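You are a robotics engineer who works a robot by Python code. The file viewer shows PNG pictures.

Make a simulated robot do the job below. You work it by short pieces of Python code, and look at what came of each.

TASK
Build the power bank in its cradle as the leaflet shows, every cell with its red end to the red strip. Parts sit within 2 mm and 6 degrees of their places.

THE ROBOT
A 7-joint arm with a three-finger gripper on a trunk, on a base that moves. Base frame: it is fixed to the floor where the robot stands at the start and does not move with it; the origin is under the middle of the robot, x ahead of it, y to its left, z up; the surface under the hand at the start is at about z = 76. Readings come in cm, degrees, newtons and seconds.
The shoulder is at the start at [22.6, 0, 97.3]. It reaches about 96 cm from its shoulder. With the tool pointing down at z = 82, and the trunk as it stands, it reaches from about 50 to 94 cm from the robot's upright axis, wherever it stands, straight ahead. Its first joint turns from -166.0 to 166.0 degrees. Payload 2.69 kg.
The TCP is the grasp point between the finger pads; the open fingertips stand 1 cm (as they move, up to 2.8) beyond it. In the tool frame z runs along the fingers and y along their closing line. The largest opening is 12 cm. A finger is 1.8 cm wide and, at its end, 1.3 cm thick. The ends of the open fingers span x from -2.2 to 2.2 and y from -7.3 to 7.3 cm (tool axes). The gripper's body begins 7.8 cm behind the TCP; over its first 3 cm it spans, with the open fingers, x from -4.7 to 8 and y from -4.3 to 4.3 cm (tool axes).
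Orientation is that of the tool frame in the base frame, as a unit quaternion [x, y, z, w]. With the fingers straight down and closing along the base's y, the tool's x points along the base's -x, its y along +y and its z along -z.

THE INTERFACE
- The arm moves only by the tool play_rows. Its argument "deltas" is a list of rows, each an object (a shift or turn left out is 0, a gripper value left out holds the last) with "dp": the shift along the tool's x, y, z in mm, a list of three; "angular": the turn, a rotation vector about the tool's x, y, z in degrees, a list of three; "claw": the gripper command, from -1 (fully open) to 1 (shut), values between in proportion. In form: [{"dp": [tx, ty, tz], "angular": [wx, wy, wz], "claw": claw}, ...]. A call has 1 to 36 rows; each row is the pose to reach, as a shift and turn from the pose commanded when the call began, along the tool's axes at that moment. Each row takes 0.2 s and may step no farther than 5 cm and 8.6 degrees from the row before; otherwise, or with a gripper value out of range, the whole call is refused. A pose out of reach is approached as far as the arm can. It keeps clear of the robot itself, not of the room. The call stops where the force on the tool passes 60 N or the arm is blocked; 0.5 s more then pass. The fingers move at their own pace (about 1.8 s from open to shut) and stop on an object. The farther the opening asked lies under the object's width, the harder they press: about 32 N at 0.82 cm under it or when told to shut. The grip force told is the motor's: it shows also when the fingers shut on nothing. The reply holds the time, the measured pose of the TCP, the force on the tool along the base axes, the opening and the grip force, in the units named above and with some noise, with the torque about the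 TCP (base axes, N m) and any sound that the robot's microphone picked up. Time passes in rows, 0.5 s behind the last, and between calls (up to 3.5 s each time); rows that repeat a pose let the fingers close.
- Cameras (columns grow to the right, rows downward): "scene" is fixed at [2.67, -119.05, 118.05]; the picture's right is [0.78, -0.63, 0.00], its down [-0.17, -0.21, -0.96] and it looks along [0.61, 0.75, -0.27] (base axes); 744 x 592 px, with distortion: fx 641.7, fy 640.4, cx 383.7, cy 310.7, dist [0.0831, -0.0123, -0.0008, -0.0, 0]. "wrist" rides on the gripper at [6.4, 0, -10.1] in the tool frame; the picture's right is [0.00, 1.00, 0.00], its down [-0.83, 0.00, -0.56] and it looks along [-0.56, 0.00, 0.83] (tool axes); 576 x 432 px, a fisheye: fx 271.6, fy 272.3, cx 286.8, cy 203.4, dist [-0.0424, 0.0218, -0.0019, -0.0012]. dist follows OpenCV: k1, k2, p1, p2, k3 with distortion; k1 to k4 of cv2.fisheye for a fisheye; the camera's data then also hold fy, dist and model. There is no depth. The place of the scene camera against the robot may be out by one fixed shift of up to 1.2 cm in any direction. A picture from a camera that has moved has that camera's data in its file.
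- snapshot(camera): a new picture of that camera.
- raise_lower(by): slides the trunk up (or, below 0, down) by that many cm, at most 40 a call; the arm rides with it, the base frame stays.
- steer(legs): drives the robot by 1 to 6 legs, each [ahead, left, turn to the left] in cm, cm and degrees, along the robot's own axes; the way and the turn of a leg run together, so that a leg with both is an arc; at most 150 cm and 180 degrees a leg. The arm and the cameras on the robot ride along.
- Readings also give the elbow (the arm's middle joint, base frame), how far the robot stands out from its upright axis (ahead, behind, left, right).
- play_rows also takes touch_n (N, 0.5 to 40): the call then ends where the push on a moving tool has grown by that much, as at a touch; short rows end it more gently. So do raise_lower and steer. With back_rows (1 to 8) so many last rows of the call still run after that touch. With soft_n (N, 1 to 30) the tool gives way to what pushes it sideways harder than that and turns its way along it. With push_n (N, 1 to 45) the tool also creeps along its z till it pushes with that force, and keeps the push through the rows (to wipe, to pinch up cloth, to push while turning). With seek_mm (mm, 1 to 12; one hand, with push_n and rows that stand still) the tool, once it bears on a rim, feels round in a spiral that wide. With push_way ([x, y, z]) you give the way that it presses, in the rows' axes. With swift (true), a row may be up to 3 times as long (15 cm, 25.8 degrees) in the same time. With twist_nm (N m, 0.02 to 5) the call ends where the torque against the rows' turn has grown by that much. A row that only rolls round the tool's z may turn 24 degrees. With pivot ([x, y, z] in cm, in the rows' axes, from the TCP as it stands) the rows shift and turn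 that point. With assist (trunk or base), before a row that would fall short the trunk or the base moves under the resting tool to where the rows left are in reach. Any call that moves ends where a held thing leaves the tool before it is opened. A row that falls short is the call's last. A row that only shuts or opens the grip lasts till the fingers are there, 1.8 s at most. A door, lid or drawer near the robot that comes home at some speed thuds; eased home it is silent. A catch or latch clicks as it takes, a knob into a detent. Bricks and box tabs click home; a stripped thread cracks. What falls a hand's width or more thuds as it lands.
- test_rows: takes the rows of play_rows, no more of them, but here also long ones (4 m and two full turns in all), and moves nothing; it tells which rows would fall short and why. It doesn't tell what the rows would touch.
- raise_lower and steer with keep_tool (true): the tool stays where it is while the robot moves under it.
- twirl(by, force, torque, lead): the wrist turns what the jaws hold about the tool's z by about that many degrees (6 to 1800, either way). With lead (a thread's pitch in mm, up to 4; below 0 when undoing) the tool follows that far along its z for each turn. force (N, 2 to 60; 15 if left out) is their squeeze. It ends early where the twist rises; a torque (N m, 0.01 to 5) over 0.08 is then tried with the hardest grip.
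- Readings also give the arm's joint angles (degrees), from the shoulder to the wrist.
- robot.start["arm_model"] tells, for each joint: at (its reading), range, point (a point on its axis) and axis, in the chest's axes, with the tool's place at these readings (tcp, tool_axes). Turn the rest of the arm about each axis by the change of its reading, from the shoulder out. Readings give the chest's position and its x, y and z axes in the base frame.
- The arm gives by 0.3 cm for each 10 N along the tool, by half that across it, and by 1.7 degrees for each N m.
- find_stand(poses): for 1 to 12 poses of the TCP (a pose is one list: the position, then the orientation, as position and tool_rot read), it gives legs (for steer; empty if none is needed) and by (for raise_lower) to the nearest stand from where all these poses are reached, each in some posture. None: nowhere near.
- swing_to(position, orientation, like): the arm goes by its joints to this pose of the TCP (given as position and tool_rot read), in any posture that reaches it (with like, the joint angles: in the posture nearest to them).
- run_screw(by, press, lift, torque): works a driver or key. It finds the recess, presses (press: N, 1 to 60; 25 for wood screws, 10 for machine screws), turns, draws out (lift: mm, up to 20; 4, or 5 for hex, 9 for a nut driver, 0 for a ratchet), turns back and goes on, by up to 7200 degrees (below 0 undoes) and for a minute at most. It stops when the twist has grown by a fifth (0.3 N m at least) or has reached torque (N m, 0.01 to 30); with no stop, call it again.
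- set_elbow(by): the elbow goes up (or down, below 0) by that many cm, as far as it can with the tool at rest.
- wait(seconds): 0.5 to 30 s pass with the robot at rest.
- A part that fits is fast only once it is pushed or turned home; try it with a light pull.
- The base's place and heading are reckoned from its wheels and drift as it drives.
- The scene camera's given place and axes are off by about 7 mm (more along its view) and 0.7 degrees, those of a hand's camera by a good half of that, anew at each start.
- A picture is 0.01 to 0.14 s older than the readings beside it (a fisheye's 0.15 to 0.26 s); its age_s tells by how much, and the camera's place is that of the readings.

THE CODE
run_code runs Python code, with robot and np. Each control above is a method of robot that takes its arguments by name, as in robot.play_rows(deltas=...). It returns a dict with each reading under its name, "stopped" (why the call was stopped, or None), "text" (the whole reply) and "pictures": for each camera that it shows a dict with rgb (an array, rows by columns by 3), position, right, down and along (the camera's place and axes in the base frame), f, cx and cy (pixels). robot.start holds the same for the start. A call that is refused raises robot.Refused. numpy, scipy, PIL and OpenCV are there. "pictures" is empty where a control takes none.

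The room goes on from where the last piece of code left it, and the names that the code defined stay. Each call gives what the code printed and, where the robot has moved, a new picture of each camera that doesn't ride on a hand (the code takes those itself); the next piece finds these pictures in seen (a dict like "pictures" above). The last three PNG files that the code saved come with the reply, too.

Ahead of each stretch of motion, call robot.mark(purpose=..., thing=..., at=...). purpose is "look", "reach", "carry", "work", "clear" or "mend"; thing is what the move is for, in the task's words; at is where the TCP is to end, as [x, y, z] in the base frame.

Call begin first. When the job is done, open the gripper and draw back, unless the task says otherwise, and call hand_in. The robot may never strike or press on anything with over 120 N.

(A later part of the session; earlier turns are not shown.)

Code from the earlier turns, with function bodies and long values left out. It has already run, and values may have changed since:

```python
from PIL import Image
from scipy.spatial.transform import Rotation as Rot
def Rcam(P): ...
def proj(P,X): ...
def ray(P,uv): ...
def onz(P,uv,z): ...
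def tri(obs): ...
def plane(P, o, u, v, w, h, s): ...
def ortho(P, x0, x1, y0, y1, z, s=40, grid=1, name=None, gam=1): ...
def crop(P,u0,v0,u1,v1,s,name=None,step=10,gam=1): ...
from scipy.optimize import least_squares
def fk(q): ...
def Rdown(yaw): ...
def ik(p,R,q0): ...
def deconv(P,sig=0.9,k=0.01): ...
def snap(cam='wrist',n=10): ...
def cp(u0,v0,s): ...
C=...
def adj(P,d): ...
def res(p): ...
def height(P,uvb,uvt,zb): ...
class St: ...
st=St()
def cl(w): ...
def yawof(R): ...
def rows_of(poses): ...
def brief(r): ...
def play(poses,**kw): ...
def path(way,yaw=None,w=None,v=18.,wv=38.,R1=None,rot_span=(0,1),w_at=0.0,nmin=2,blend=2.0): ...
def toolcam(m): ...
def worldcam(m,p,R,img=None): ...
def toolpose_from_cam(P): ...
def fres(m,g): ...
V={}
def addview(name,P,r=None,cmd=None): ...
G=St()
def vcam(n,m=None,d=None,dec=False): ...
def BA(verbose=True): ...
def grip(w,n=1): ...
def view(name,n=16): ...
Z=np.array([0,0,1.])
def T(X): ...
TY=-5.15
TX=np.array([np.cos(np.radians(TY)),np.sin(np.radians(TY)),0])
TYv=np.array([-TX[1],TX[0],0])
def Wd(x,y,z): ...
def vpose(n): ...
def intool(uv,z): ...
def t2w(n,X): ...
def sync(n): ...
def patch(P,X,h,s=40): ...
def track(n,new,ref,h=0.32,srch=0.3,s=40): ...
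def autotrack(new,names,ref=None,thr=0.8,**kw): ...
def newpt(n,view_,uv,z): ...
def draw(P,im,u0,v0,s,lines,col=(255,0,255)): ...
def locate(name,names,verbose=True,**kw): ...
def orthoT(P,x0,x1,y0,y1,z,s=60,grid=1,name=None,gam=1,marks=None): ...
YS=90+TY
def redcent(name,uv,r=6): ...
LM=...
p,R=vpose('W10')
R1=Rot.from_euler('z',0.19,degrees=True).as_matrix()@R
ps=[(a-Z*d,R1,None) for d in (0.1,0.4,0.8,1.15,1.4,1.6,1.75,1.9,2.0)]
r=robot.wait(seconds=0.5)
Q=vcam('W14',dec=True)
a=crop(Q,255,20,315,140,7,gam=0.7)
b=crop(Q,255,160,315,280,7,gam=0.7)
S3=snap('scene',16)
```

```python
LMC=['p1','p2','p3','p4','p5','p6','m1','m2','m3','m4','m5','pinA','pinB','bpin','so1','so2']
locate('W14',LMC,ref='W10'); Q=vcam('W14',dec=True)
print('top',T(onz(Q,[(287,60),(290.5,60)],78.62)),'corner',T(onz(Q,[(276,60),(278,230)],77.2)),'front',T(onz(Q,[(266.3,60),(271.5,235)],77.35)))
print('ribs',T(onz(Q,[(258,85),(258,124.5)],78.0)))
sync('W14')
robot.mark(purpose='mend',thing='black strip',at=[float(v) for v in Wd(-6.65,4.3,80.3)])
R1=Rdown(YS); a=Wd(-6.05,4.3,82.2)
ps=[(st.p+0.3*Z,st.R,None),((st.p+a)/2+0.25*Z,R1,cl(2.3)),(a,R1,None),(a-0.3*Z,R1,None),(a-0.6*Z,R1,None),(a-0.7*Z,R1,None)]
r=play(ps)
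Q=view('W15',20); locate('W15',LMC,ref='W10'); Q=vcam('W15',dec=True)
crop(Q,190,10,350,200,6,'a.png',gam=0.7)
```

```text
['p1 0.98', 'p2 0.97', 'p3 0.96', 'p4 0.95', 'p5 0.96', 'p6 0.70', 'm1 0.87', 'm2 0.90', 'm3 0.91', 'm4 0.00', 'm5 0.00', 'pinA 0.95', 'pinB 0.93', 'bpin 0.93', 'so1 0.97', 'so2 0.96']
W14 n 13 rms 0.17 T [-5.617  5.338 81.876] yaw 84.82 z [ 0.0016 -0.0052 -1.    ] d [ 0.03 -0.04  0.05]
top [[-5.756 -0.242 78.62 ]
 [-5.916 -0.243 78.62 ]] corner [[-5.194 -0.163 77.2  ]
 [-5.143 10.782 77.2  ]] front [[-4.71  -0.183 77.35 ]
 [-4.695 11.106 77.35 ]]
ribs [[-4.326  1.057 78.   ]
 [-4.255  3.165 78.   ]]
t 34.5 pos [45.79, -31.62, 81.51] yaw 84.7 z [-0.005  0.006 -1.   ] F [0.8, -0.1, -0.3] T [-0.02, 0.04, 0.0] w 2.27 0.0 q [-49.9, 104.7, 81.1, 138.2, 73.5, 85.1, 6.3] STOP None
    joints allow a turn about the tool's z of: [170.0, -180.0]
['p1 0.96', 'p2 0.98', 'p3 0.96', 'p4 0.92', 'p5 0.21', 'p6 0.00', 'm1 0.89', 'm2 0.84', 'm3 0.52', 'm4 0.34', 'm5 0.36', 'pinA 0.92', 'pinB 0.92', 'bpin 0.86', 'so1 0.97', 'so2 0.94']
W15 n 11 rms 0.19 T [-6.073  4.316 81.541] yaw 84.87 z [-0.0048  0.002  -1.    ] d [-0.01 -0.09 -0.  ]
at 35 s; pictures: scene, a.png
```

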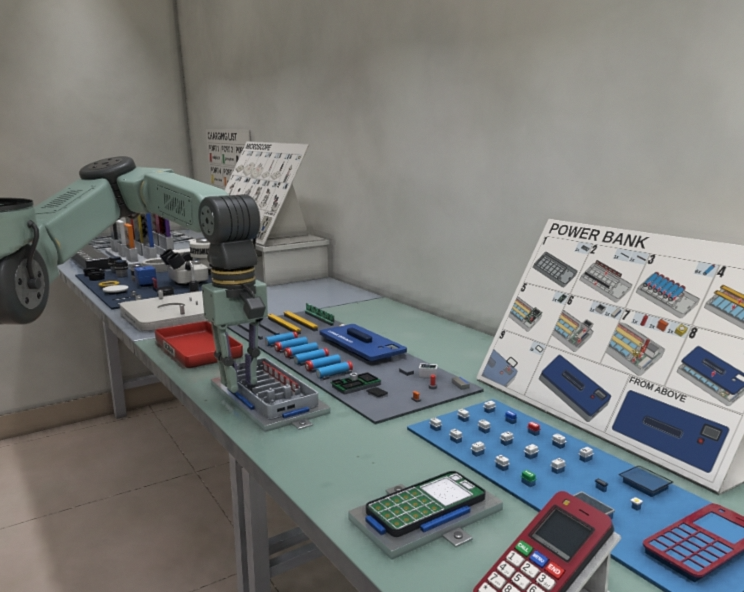

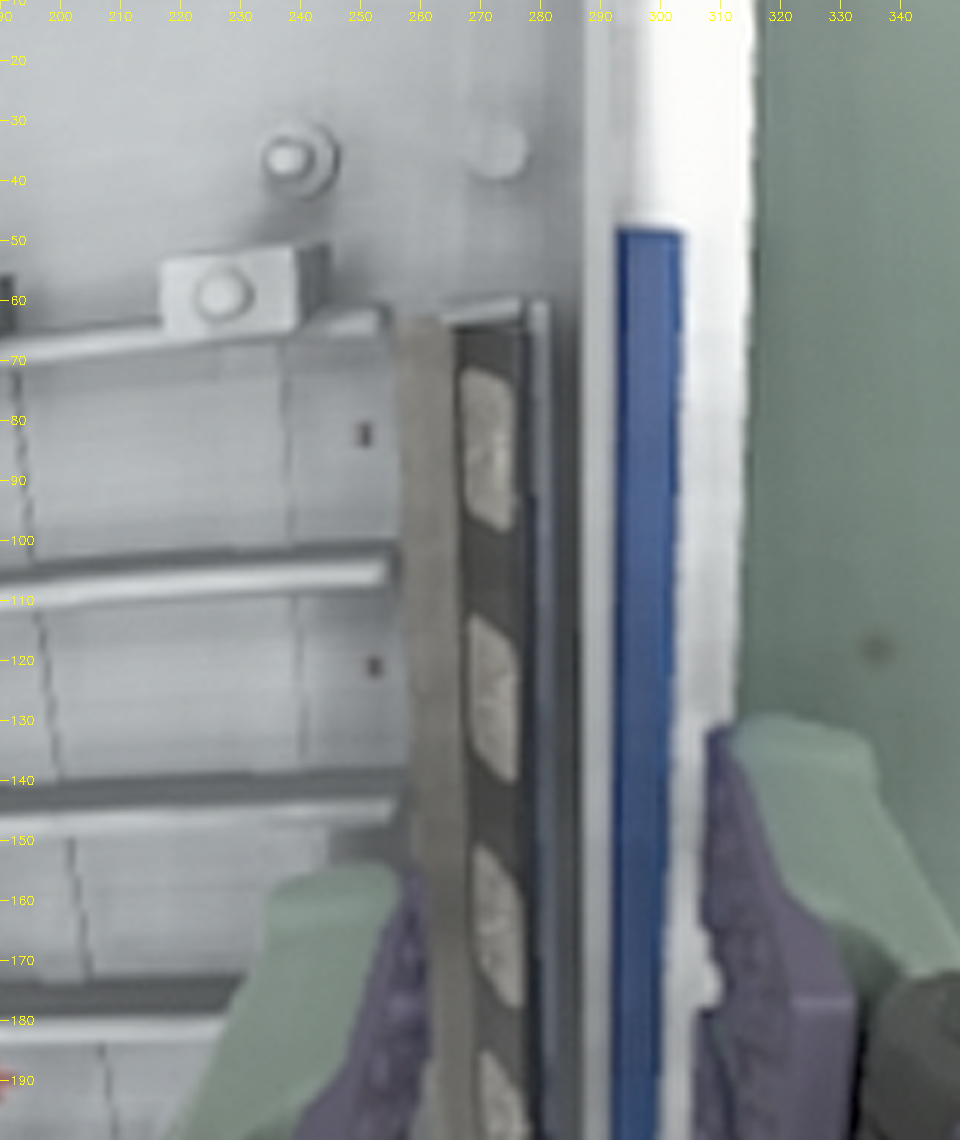

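```python
sync('W15'); R1=st.R
a=Wd(-6.07,4.29,81.3)
ps=[(a-Z*d,R1,None) for d in (0,0.3,0.55,0.8,0.97)]+[(a-Z*0.97-TX*d,R1,None) for d in (0.12,0.25,0.38,0.5,0.6,0.66)]
r=play(ps,touch_n=2.5)
Q=view('W16',20); locate('W16',LMC,ref='W10'); Q=vcam('W16',dec=True)
crop(Q,170,10,350,290,4.5,'a.png',gam=0.7)
```

```text
t 37.1 pos [45.07, -31.5, 80.29] yaw 84.7 z [-0.004  0.004 -1.   ] F [0.6, 0.3, 0.7] T [0.0, -0.02, 0.01] w 2.27 0.1 q [-49.9, 104.2, 82.7, 139.7, 75.2, 84.0, 5.0] STOP None
    joints allow a turn about the tool's z of: [170.0, -180.0]
['p1 0.98', 'p2 0.97', 'p3 0.96', 'p4 0.92', 'p5 0.86', 'p6 0.00', 'm1 0.94', 'm2 0.94', 'm3 0.55', 'm4 0.00', 'm5 0.36', 'pinA 0.91', 'pinB 0.86', 'bpin 0.87', 'so1 0.96', 'so2 0.92']
W16 n 12 rms 0.25 T [-6.662  4.288 80.316] yaw 84.86 z [-3.8e-03  1.0e-04 -1.0e+00] d [ 0.11 -0.05  0.05]
at 37 s; pictures: scene, a.png
```

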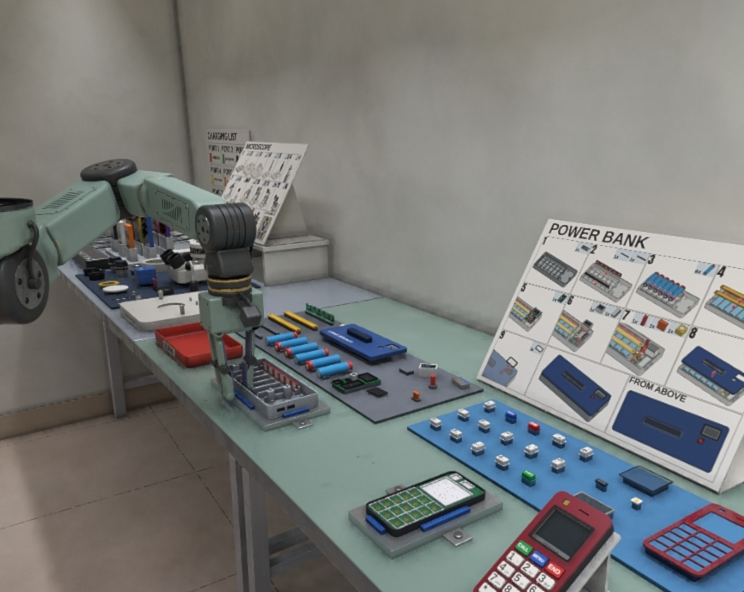

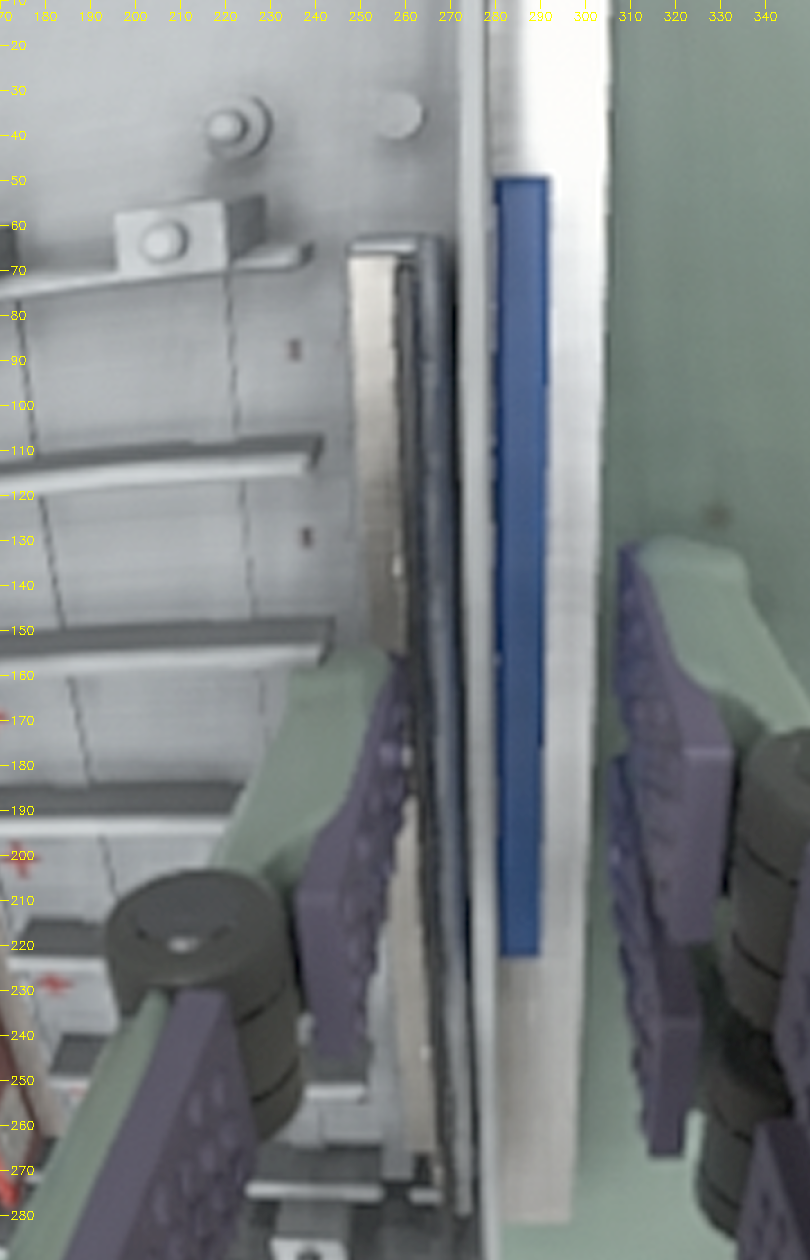

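```python
print('top',T(onz(Q,[(258.5,75),(262.5,75)],78.72)),'foot',T(onz(Q,[(247.5,70),(259,262)],77.1)))
p,R=vpose('W16'); st.p=p-np.array([0.1,0,0]); st.R=R
def hold(ps,n=1): return ps+[(ps[-1][0],ps[-1][1],None)]*n
YC=TY
robot.mark(purpose='reach',thing='cell',at=[float(v) for v in Wd(11.15,4.5,79.7)])
a=st.p+0.4*TX
ps=path([a,a+5*Z,Wd(11.15,4.5,85.5),Wd(11.15,4.5,82.6)],yaw=YC,w=3.0,w_at=0.25,rot_span=(0.17,0.93),blend=2.5,v=15)
print(len(ps),[np.round(T(p)[0],2) for p,_,_ in ps[:5]])
r=play(hold(ps))
Q=view('W17',20)
locate('W17',['lsock','fsock','usock','dsock','tube'],ref='W4'); Q=vcam('W17',dec=True)
crop(Q,100,0,480,290,3.6,'a.png',step=20)
```

```text
top [[-5.657 -0.765 78.72 ]
 [-5.82  -0.76  78.72 ]] foot [[-4.99  -0.841 77.1  ]
 [-4.913 11.428 77.1  ]]
20 [array([-6.58,  4.28, 80.32]), array([-6.42,  4.28, 80.83]), array([-6.37,  4.28, 81.77]), array([-6.34,  4.28, 83.08]), array([-5.9 ,  4.28, 84.49])]
t 41.5 pos [62.9, -32.95, 82.7] yaw -5.3 z [ 0.     0.004 -1.   ] F [-0.2, -0.5, -0.2] T [0.0, -0.02, 0.04] w 2.95 0.0 q [-37.8, 95.0, 81.1, 106.1, 82.7, 97.4, 115.8] STOP None
    joints allow a turn about the tool's z of: [50.0, -290.0]
['lsock 0.96', 'fsock 0.96', 'usock 0.98', 'dsock 0.60', 'tube 0.64']
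W17 n 3 rms 0.16 T [11.162  4.578 82.67 ] yaw -5.05 z [-0.0017  0.0038 -1.    ] d [ 0.06  0.06 -0.01]
at 42 s; pictures: scene, a.png
```

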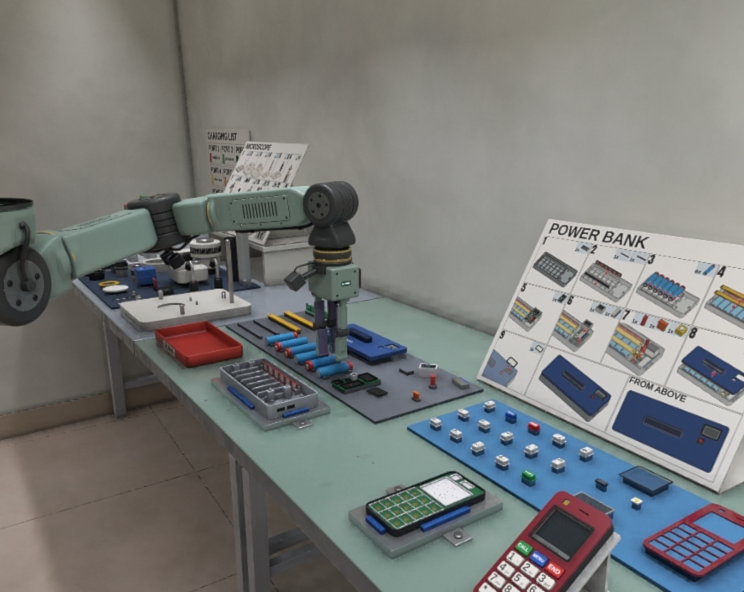

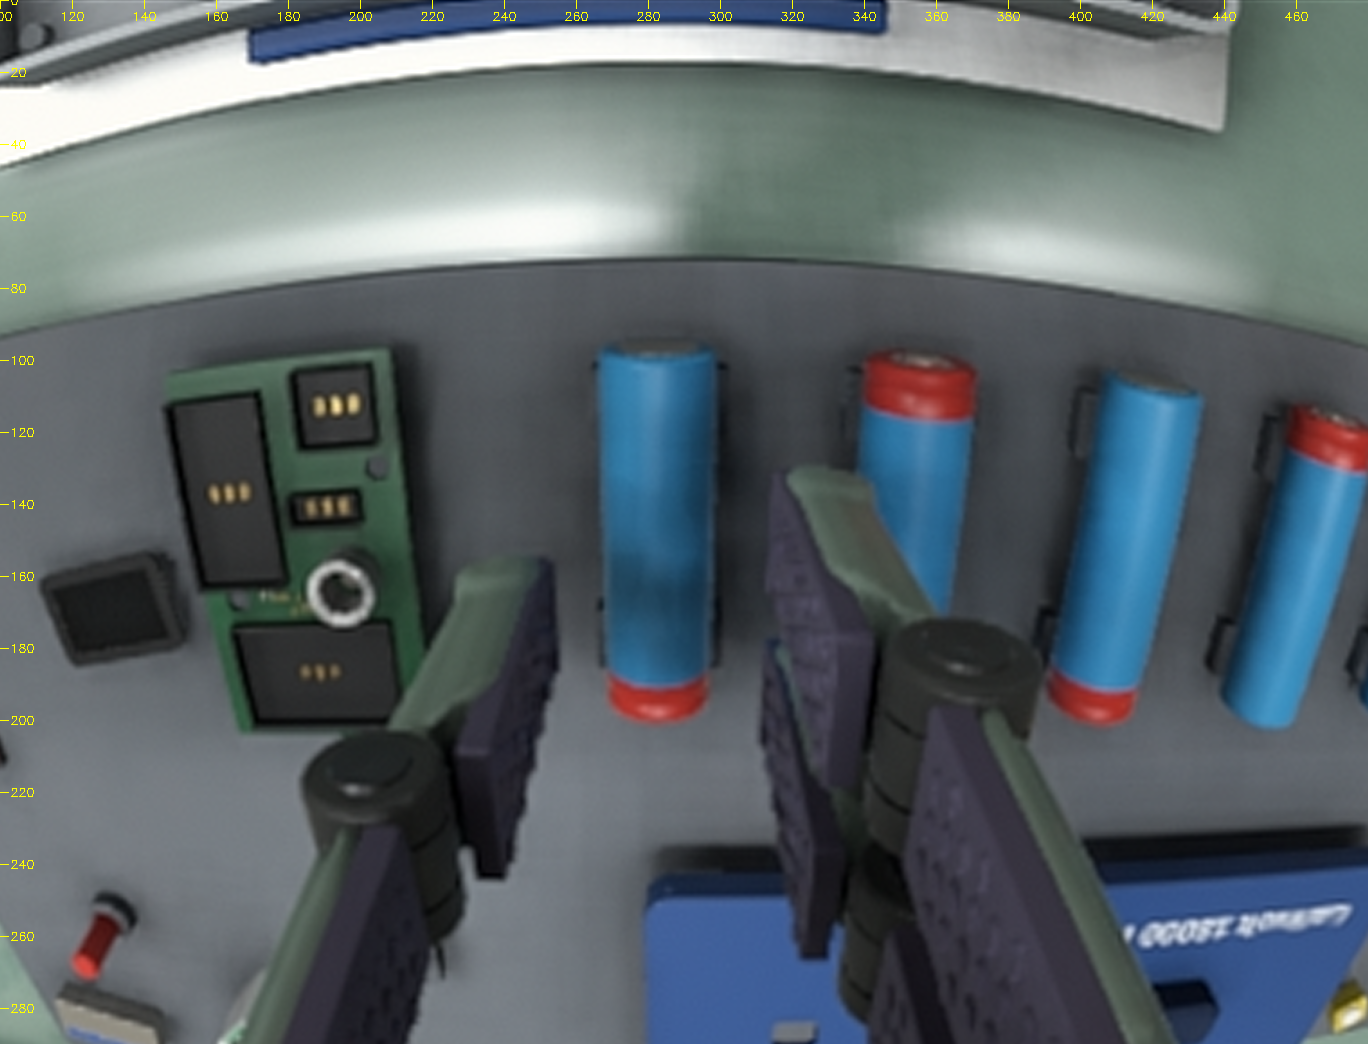

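```python
from scipy.ndimage import map_coordinates
def chroma(P):
    im=P['raw'].astype(float); return np.abs(im[...,0]-im[...,2])/(im.sum(2)/3+30)
def edge_search(S,uv,nrm,rng=3.0,sign=-1,minc=0.05):
    t=np.arange(-rng,rng+.01,0.2); pts=uv[:,None,:]+t[None,:,None]*nrm[:,None,:]
    v=map_coordinates(S,[pts[...,1],pts[...,0]],order=3,mode='nearest',prefilter=True)
    g=np.gradient(v,axis=1)/0.2; g=np.abs(g) if sign==0 else g*sign
    k=g.argmax(1); i=np.arange(len(k)); ok=(k>1)&(k<len(t)-2)&(g[i,k]>minc); k=np.clip(k,1,len(t)-2)
    a,b,c=g[i,k-1],g[i,k],g[i,k+1]; off=t[k]+0.2*0.5*(a-c)/np.minimum(a-2*b+c,-1e-9)
    return uv+off[:,None]*nrm,ok
def cyl_side(P,c,ax,R,ts):
    out=[];nn=[]
    for t in ts:
        a=c+ax*t; d=P['position']-a; d-=ax*(d@ax); D=np.linalg.norm(d); d/=D; e=np.cross(ax,d); ca=R/D
        for s in (1,-1):
            n=d*ca+s*e*np.sqrt(1-ca*ca); out.append(a+R*n); nn.append(n)
    return np.array(out),np.array(nn)
def circ(c,ax,R,n=24,a0=0,a1=360):
    e=np.cross(ax,Z); e/=np.linalg.norm(e); u=np.cross(e,ax)
    return np.array([c+R*(np.cos(a)*u+np.sin(a)*e) for a in np.radians(np.linspace(a0,a1,n))])
def fit_side(views,c0,yaw0,ts,R=None):
    p=np.r_[T(c0)[0][1],c0[2],yaw0,0.92]; x0=T(c0)[0][0]
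    def mod(p): a=np.radians(p[2]); return Wd(x0,p[0],p[1]),np.array([np.cos(a),np.sin(a),0]),p[3]
    for it in range(3):
        obs=[]
        for P,tt in zip(views,ts):
            X,N=cyl_side(P,*mod(p),tt); uv=proj(P,X); n=proj(P,X+0.01*N)-uv; n/=np.linalg.norm(n,axis=1)[:,None]
            q,ok=edge_search(chroma(P),uv,n,4 if it==0 else 2); obs.append((P,tt,q,n,ok))
        def f(p): return np.concatenate([((proj(P,cyl_side(P,*mod(p),tt)[0])-q)*n).sum(1)[ok]/0.3 for P,tt,q,n,ok in obs]+[[(p[3]-(R or 0.92))/(0.002 if R else 0.05)]])
        s=least_squares(f,p,loss='soft_l1'); p=s.x
    return p,np.sqrt(np.mean(s.fun**2))
for nm,y in zip('ABCD',(4.5,8.72,12.95,17.2)):
    p,e=fit_side([vcam(n) for n in('W17','W4','W5','W12')],Wd(11.15,y,77.2),TY,[np.linspace(-2,2,9) if nm!='B' else np.linspace(-2.1,-1.5,4)]+[np.linspace(-2,2,9)]*3); print(nm,p.round(3),round(e,2))
ims=[]
for n,box in (('W17',(255,85,315,210)),('W4',(60,110,200,165)),('W5',(30,115,190,175))):
    P=vcam(n,dec=True); s=8 if n=='W17' else 6.5; im=crop(P,*box,s)
    c=Wd(11.15,4.52,77.2); draw(P,im,box[0],box[1],s,[circ(c+TX*t,TX,0.92) for t in(-3.25,3.25)]); ims.append(im)
Image.fromarray(ims[0]).save('a.png'); Image.fromarray(ims[1]).save('b.png'); Image.fromarray(ims[2]).save('c.png')
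```

```text
A [ 4.45  77.33  -5.349  0.905] 1.82
B [ 8.672 77.287 -5.257  0.915] 1.08
C [12.848 77.298 -5.543  0.914] 1.06
D [17.006 77.358 -5.474  0.902] 1.15
at 42 s; pictures: a.png, b.png, c.png
```

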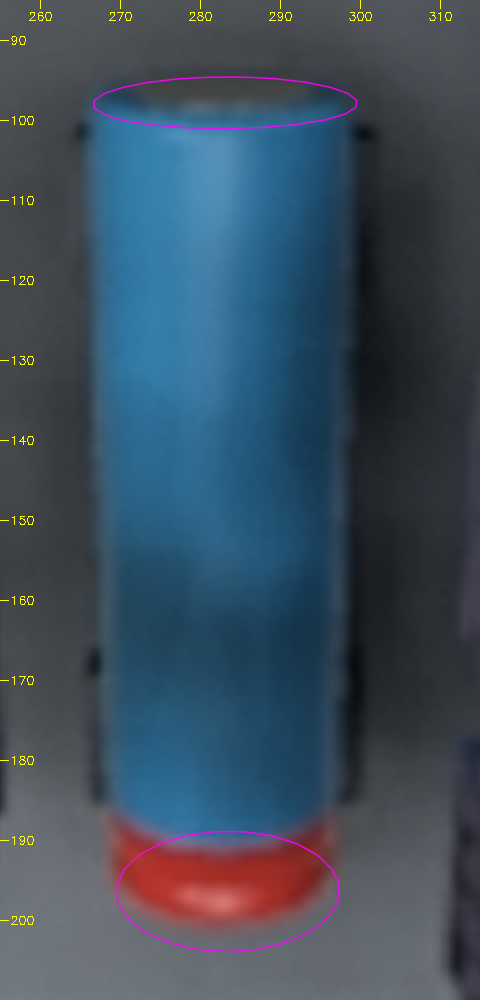

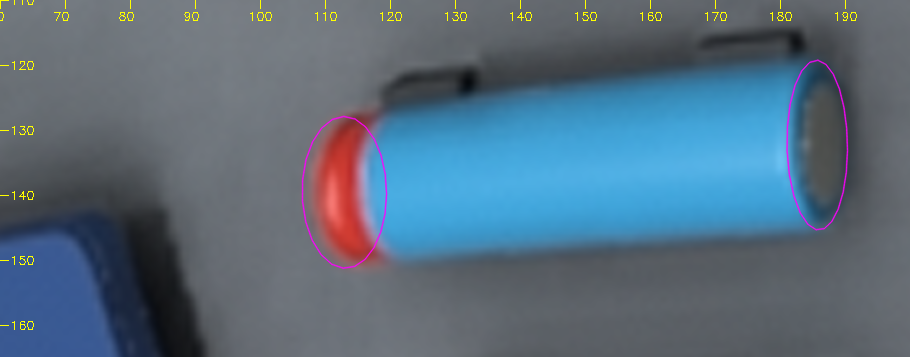

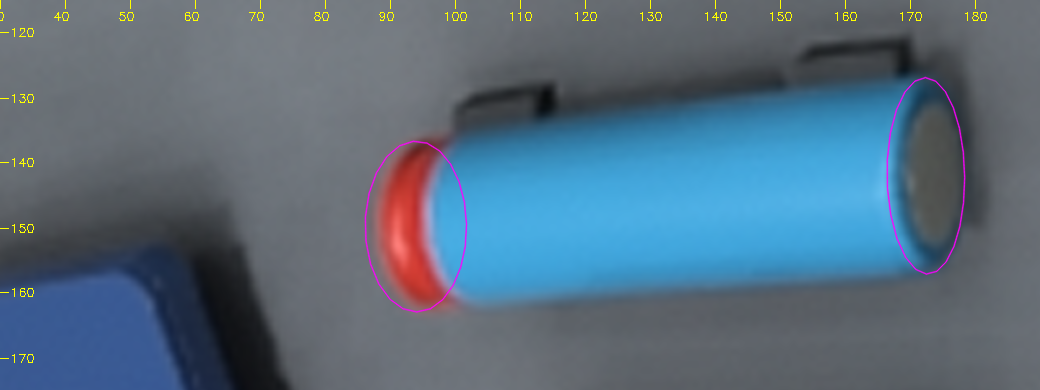

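```python
sync('W17')
ps=path([Wd(11.14,4.47,81.5),Wd(11.14,4.47,79.76)],yaw=YC,R1=Rdown(YC),v=6,blend=0.5); ps+=[(ps[-1][0],ps[-1][1],cl(1.3))]
r=play(ps)
if 1.5<r['gripper_width']<2.0:
    Q=view('W18',12)
    robot.mark(purpose='carry',thing='cell',at=[float(v) for v in Wd(-2.26,2.15,81.0)])
    r=play(hold(path([Wd(11.14,4.47,85),Wd(-2.26,2.15,85),Wd(-2.26,2.15,82.9)],blend=2.5,v=13)))
    Q=view('W19',24); locate('W19',LMC,ref='W10'); Q=vcam('W19',dec=True)
    crop(Q,130,50,450,270,4.4,'a.png',step=20)
```

```text
t 43.6 pos [62.81, -32.99, 79.8] yaw -5.2 z [ 0.002  0.004 -1.   ] F [-2.4, 1.5, 3.0] T [0.06, 0.1, -0.03] w 1.87 15.4 q [-38.0, 93.0, 83.8, 107.2, 85.4, 95.2, 115.4] STOP None
    joints allow a turn about the tool's z of: [50.0, -290.0]
t 46.0 pos [49.22, -34.0, 82.66] yaw -5.2 z [ 0.004  0.002 -1.   ] F [-0.3, 0.1, -0.9] T [0.0, -0.04, -0.01] w 1.87 14.8 q [-42.4, 95.6, 77.1, 130.3, 77.5, 96.1, 95.7] STOP None
    joints allow a turn about the tool's z of: [70.0, -270.0]
['p1 0.00', 'p2 0.00', 'p3 0.09', 'p4 0.00', 'p5 0.93', 'p6 0.96', 'm1 0.87', 'm2 0.39', 'm3 0.88', 'm4 0.92', 'm5 0.68', 'pinA 0.80', 'pinB 0.60', 'bpin 0.80', 'so1 0.91', 'so2 0.90']
W19 n 8 rms 0.26 T [-2.356  2.158 82.839] yaw -5.08 z [ 0.0038  0.0018 -1.    ] d [ 0.01 -0.04  0.14]
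at 46 s; pictures: scene, a.png
```

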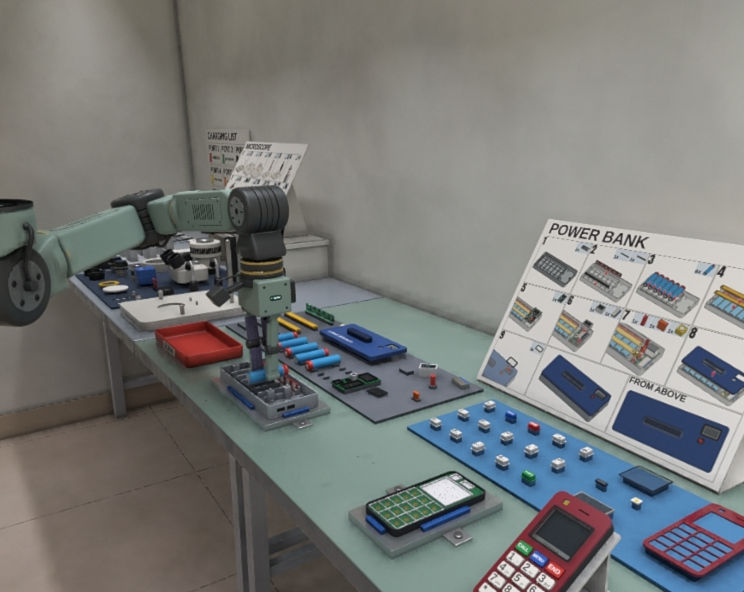

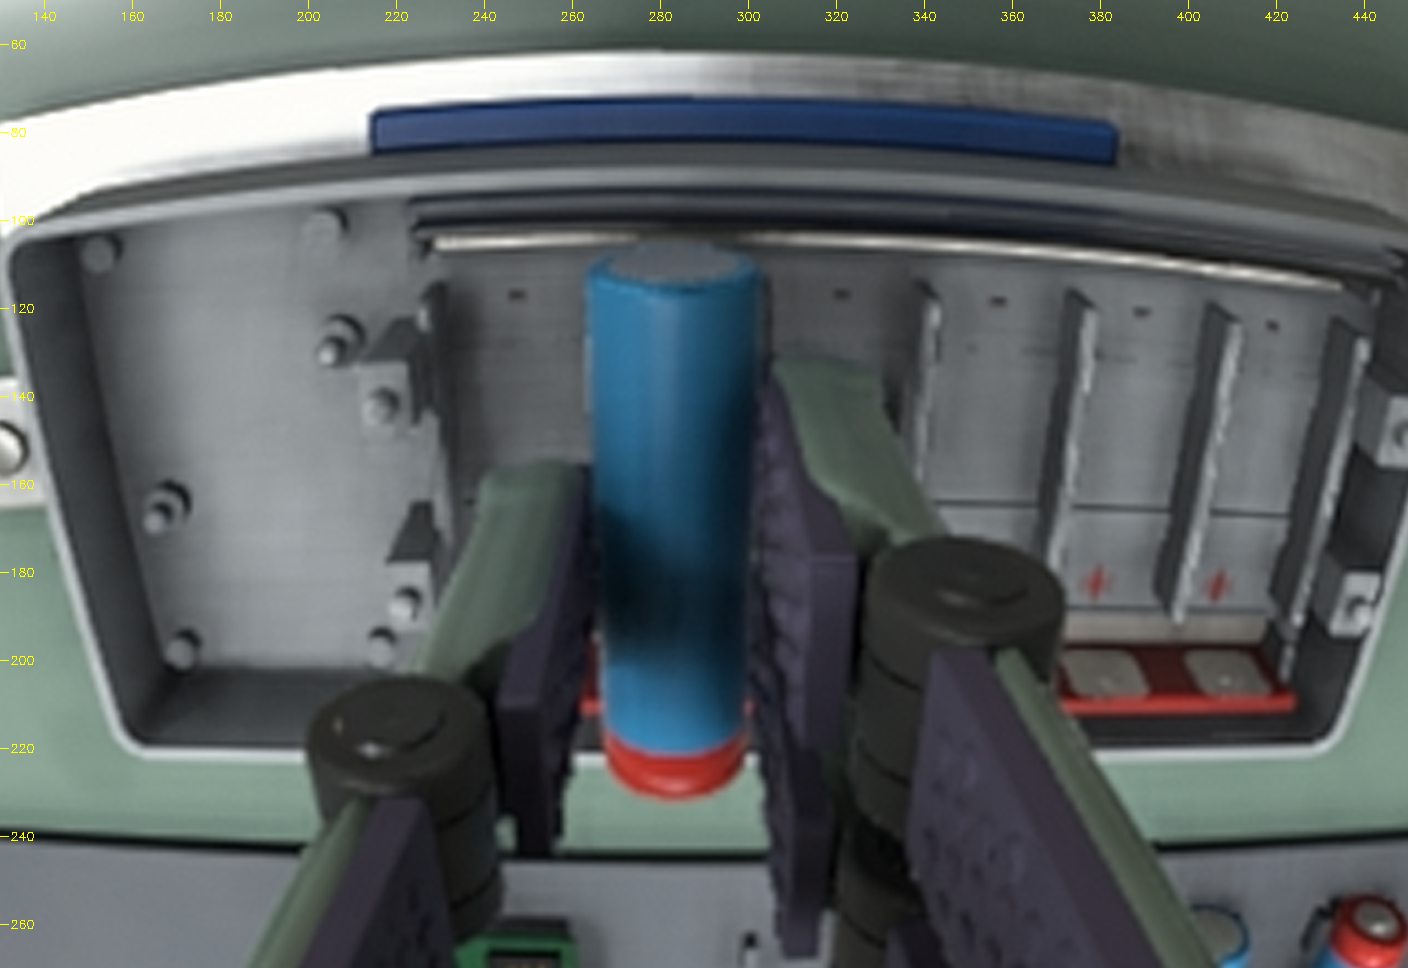

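```python
def tview(n):
    P=toolcam(G.m); v=V[n]
    if 'dec' not in v: v['dec']=deconv(v['img'],0.7,0.01)
    P['rgb']=v['dec']['rgb']; P['raw']=v['img']['raw']; return P
EX=np.array([1.,0,0])
def show_cell(n,x0,z0=2.48,y0=0,name='a.png'):
    P=tview(n); ims=[]
    for box in ((255,92,312,130),(255,205,312,243)):
        im=crop(P,*box,12,gam=0.7); c=np.array([x0,y0,z0])
        draw(P,im,box[0],box[1],12,[circ(c+EX*3.25,EX,0.80),circ(c+EX*3.14,EX,0.915,a0=90,a1=270),circ(c-EX*3.14,EX,0.915,a0=90,a1=270),circ(c-EX*2.9,EX,0.915,a0=90,a1=270)]); ims.append(im)
    Image.fromarray(np.hstack(ims)).save(name)
show_cell('W19',0.0)
crop(Q,130,85,260,230,8,'b.png',gam=0.8); crop(Q,330,85,470,230,8,'c.png',gam=0.8)
```

```text
at 46 s; pictures: a.png, b.png, c.png
```

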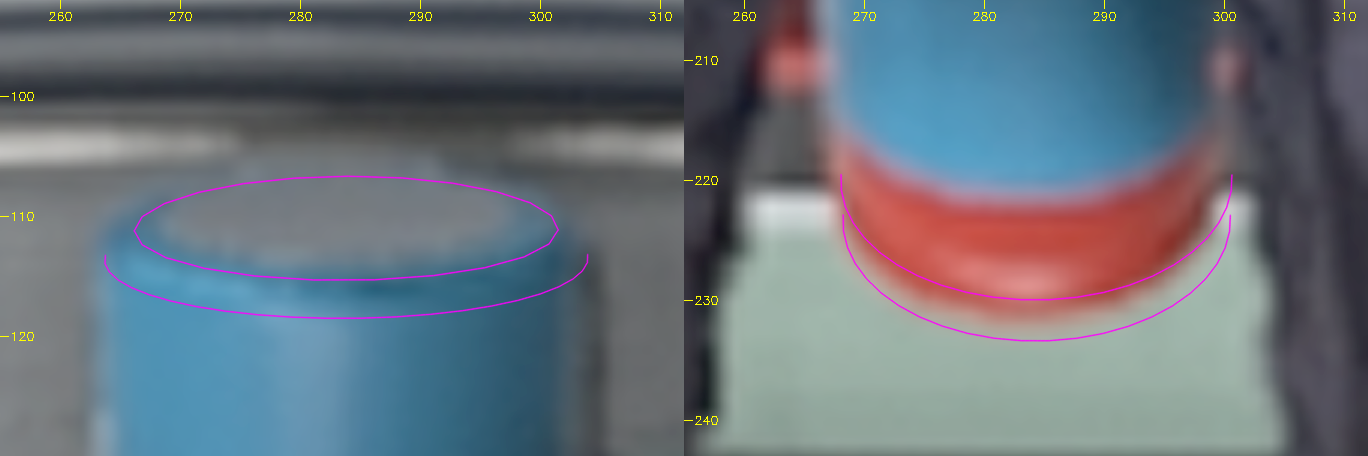

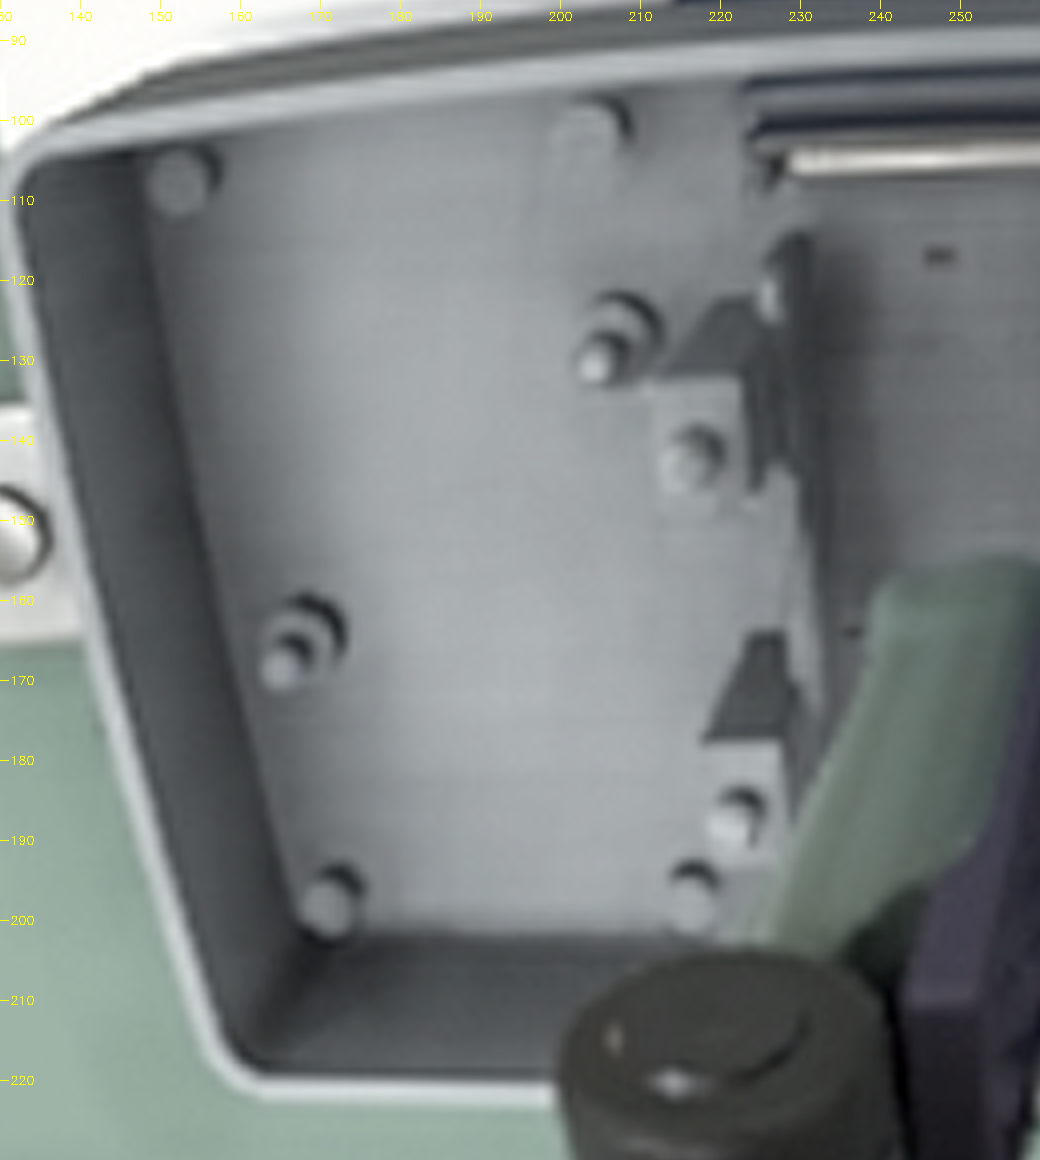

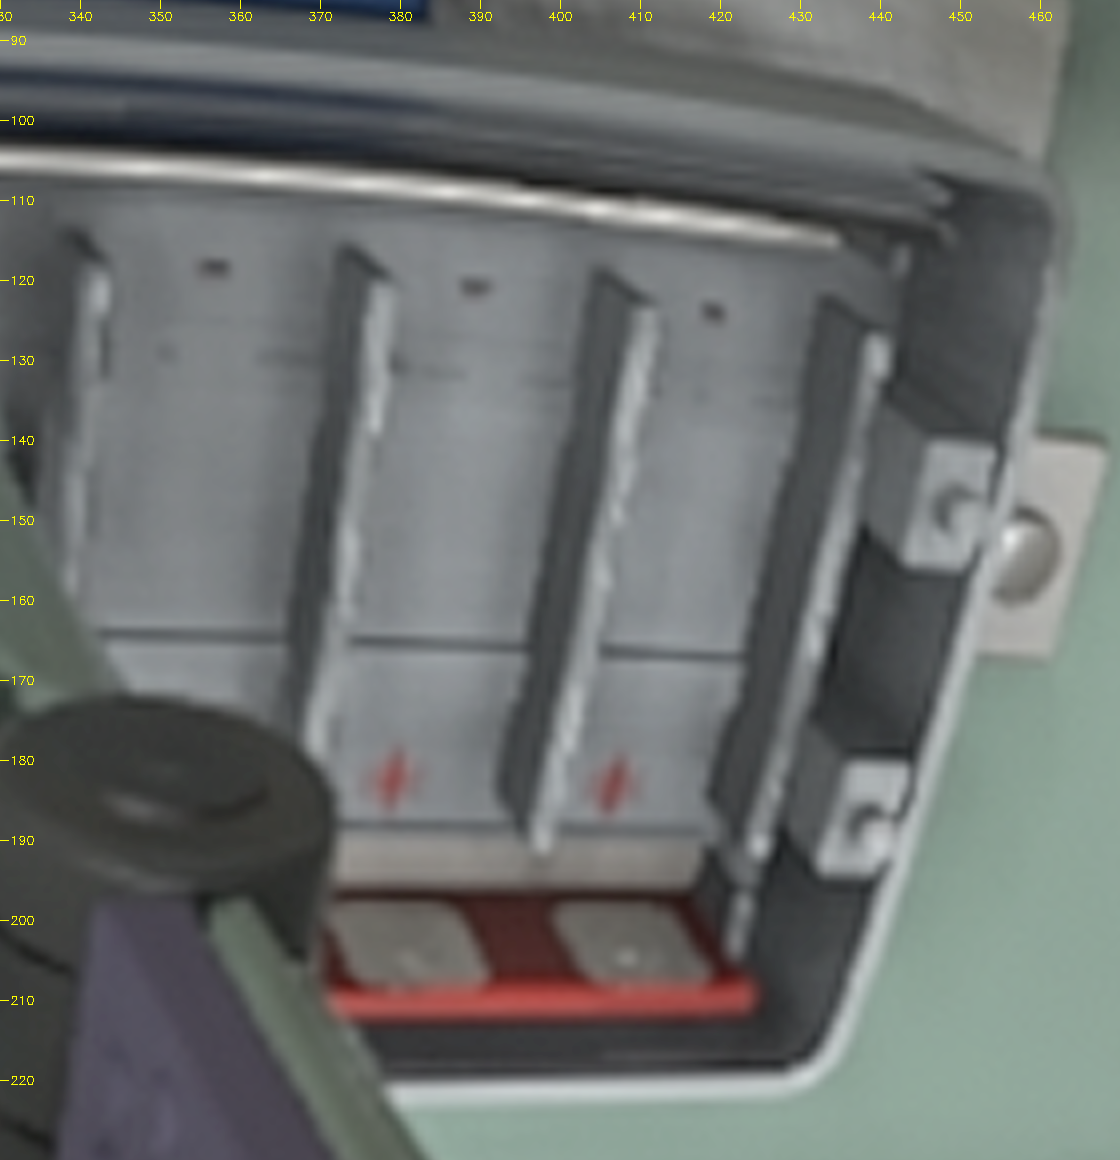

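```python
b19=cp(130,85,8); c19=cp(330,85,8)
for n,xy in dict(so1=(586,130),so2=(690,903),bpin=(595,366),pinB=(686,466),pinA=(733,823),m1=(940,256)).items(): C[n]['W19']=b19(*xy)
for n,xy in dict(m4=(214,267),m5=(476,287)).items(): C[n]['W19']=c19(*xy)
for n,xy in dict(p5=(393,782),p6=(612,785)).items(): C[n]['W19']=redcent('W19',c19(*xy),5)
CASE=list(LMC)
def caseBA(views,verbose=True):
    names=[n for n in CASE if sum(v in C[n] for v in views)>=2]
    obs={c:([i for i,n in enumerate(names) if c in C[n]],np.array([C[n][c] for n in names if c in C[n]])) for c in views}
    flat=[i for i,n in enumerate(names) if n[0] in 'pm' and n[1].isdigit()]
    X0=np.array([G.X[n] for n in names]); anchor=[names.index(n) for n in('p1','p3','m1','m3','p5')]
    def f(p):
        D=p[:6*len(views)].reshape(-1,6); X=p[6*len(views):].reshape(-1,3); r=[]
        for c,d in zip(views,D):
            i,uv=obs[c]; old=c in('W4','W5','W6','W7','W8','W10','W12')
            r+=[(proj(vcam(c,None,d),X[i])-uv).ravel()/0.3,d[:3]/[0.07 if old else 0.15,0.07 if old else 0.15,0.3 if c in('W4','W10') else 0.07],d[3:]/0.0018]
        r+=[(X[flat,2]-X[flat,2].mean())/0.01,(X[anchor,:2]-X0[anchor,:2]).mean(0)/0.005]
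        return np.concatenate(r)
    s=least_squares(f,np.r_[np.ravel([V[c]['d'] for c in views]),X0.ravel()],loss='soft_l1',f_scale=2)
    D=s.x[:6*len(views)].reshape(-1,6); X=s.x[6*len(views):].reshape(-1,3)
    for c,d in zip(views,D): V[c]['d']=d
    for n,x in zip(names,X): G.X[n]=x
    if verbose:
        for c in views:
            i,uv=obs[c]; e=proj(vcam(c),X[i])-uv; print(c,'rms %.2f'%np.sqrt(np.mean(e**2)),V[c]['d'].round(3),[(names[k],ee.round(1)) for k,ee in zip(i,e) if np.abs(ee).max()>0.7])
        print({n:tuple(T(G.X[n])[0].round(2).tolist()) for n in names})
CV=['W4','W5','W7','W8','W10','W12','W15','W16','W19']
caseBA(CV)
Q=vcam('W19',dec=True); p,R=vpose('W19'); print(T(p),yawof(R),R[:,2])
print('red top',T(onz(Q,[c19(400,988),c19(400,1019),c19(740,983),c19(740,1013)],78.72)))
print('red foot corner',T(onz(Q,[c19(400,889),c19(650,889)],77.05)))
print('black top inner',T(onz(Q,[b19(900,146),c19(100,146),c19(700,212)],78.72)))
print('cell ends',T(t2w('W19',[[3.36,0,2.48],[-3.14,0,2.48]])))
for n,uv,z in (('so3',b19(178,185),77.34),('so4',b19(330,905),77.34),('bpin2',b19(281,670),G.X['bpin'][2]),('m6',c19(713,313),G.X['p1'][2]),('pinC',c19(962,512),G.X['pinA'][2]),('pinD',c19(876,830),G.X['pinA'][2])):
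    newpt(n,'W19',uv,z); CASE.append(n); print(n,T(G.X[n]))
print('walls',T(onz(Q,[b19(500,82),c19(400,58),b19(400,1092),c19(600,1088),b19(50,400),b19(150,850),c19(1015,450),c19(900,860)],79.02)))
```

```text
W4 rms 0.13 [ 0.014 -0.007 -0.006  0.001  0.     0.001] []
W5 rms 0.16 [ 0.079  0.049 -0.011  0.001  0.     0.   ] []
W7 rms 0.14 [-0.007 -0.032 -0.055  0.001 -0.    -0.   ] []
W8 rms 0.17 [-0.034  0.045 -0.026  0.    -0.001 -0.   ] []
W10 rms 0.10 [-0.019 -0.018  0.255 -0.001  0.     0.001] []
W12 rms 0.08 [-0.001 -0.023  0.005 -0.    -0.     0.001] []
W15 rms 0.11 [ 0.007 -0.078 -0.017 -0.     0.    -0.001] []
W16 rms 0.16 [ 0.136 -0.041  0.04  -0.001  0.     0.001] []
W19 rms 0.24 [ 0.052 -0.038  0.052  0.001 -0.001 -0.002] []
{'p1': (0.03, 0.02, 77.07), 'p2': (0.02, 2.16, 77.07), 'p3': (0.03, 4.3, 77.07), 'p4': (0.02, 6.44, 77.07), 'p5': (0.01, 8.57, 77.07), 'p6': (0.01, 10.71, 77.07), 'm1': (-4.37, 0.02, 77.08), 'm2': (-4.37, 2.16, 77.08), 'm3': (-4.37, 4.31, 77.07), 'm4': (-4.38, 6.45, 77.07), 'm5': (-4.38, 8.56, 77.07), 'pinA': (-0.85, -1.43, 79.2), 'pinB': (-3.65, -1.43, 79.25), 'bpin': (-3.9, -2.47, 77.72), 'so1': (-5.54, -2.46, 77.4), 'so2': (1.06, -2.48, 77.34)}
[[-2.318  2.162 82.753]] -5.135165245818119 [ 0.00422339  0.00251636 -0.99998792]
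red top [[ 0.972  8.326 78.72 ]
 [ 1.282  8.391 78.72 ]
 [ 0.946 11.551 78.72 ]
 [ 1.262 11.652 78.72 ]]
red foot corner [[ 1.101  8.853 77.05 ]
 [ 1.08  11.375 77.05 ]]
black top inner [[-5.606e+00  4.800e-02  7.872e+01]
 [-5.638e+00  5.166e+00  7.872e+01]
 [-5.570e+00  9.541e+00  7.872e+01]]
cell ends [[-5.668  2.168 80.259]
 [ 0.832  2.17  80.285]]
so3 [[-5.494 -5.868 77.34 ]]
so4 [[ 1.054 -5.854 77.34 ]]
bpin2 [[-1.469 -5.569 77.723]]
m6 [[-4.365 10.695 77.073]]
pinC [[-3.678 12.07  79.203]]
pinD [[-0.887 12.104 79.203]]
walls [[-6.293 -2.494 79.02 ]
 [-6.451  7.038 79.02 ]
 [ 1.807 -4.77  79.02 ]
 [ 1.805 10.282 79.02 ]
 [-4.401 -6.356 79.02 ]
 [-0.579 -6.476 79.02 ]
 [-4.16  12.576 79.02 ]
 [-0.496 12.591 79.02 ]]
at 46 s; pictures: none, as the robot has not moved
```

```python
sync('W19'); R1=st.R
a=st.p+0.15*TX-0.015*TYv
ps=[(a-Z*d,R1,None) for d in (0.1,0.4,0.75,1.1,1.4,1.65,1.85,2.0,2.1)]
r=play(ps,touch_n=3)
LMC=['p1','p2','p3','p4','p5','p6','m1','m2','m3','m4','m5','m6','pinA','pinB','pinC','pinD','bpin','bpin2','so1','so2','so3','so4']
Q=view('W20',20); locate('W20',LMC,ref='W19'); Q=vcam('W20',dec=True)
crop(Q,200,80,380,260,5.5,'a.png',step=20,gam=0.8)
S3=snap('scene',16); crop(deconv(S3,0.7,0.015),215,345,320,420,11,'b.png',gam=0.8)
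```

```text
t 48.0 pos [49.48, -34.23, 81.28] yaw -5.3 z [ 0.006 -0.    -1.   ] F [0.3, 0.1, -0.4] T [0.0, -0.02, 0.01] w 1.87 15.7 q [-42.5, 94.6, 79.4, 130.7, 79.9, 95.0, 95.8] STOP stopped in row 8: the force on the tool changed by as much as was asked; the commanded pose now lies on the row's line, as far along as the tool got
    joints allow a turn about the tool's z of: [70.0, -270.0] | stopped in row 8: the force on the tool changed by as much as was asked; the commanded pose now lies on the row's line, as far along as the tool got
['p1 0.00', 'p2 0.00', 'p3 0.57', 'p4 0.52', 'p5 0.87', 'p6 0.97', 'm1 0.94', 'm2 0.00', 'm3 0.72', 'm4 0.95', 'm5 0.95', 'm6 0.96', 'pinA 0.56', 'pinB 0.96', 'pinC 0.96', 'pinD 0.95', 'bpin 0.94', 'bpin2 0.95', 'so1 0.97', 'so2 0.41', 'so3 0.97', 'so4 0.96']
W20 n 14 rms 0.21 T [-2.178  2.153 81.111] yaw -5.06 z [ 0.0063  0.003  -1.    ] d [ 0.02  0.07 -0.08]
at 48 s; pictures: scene, a.png, b.png
```

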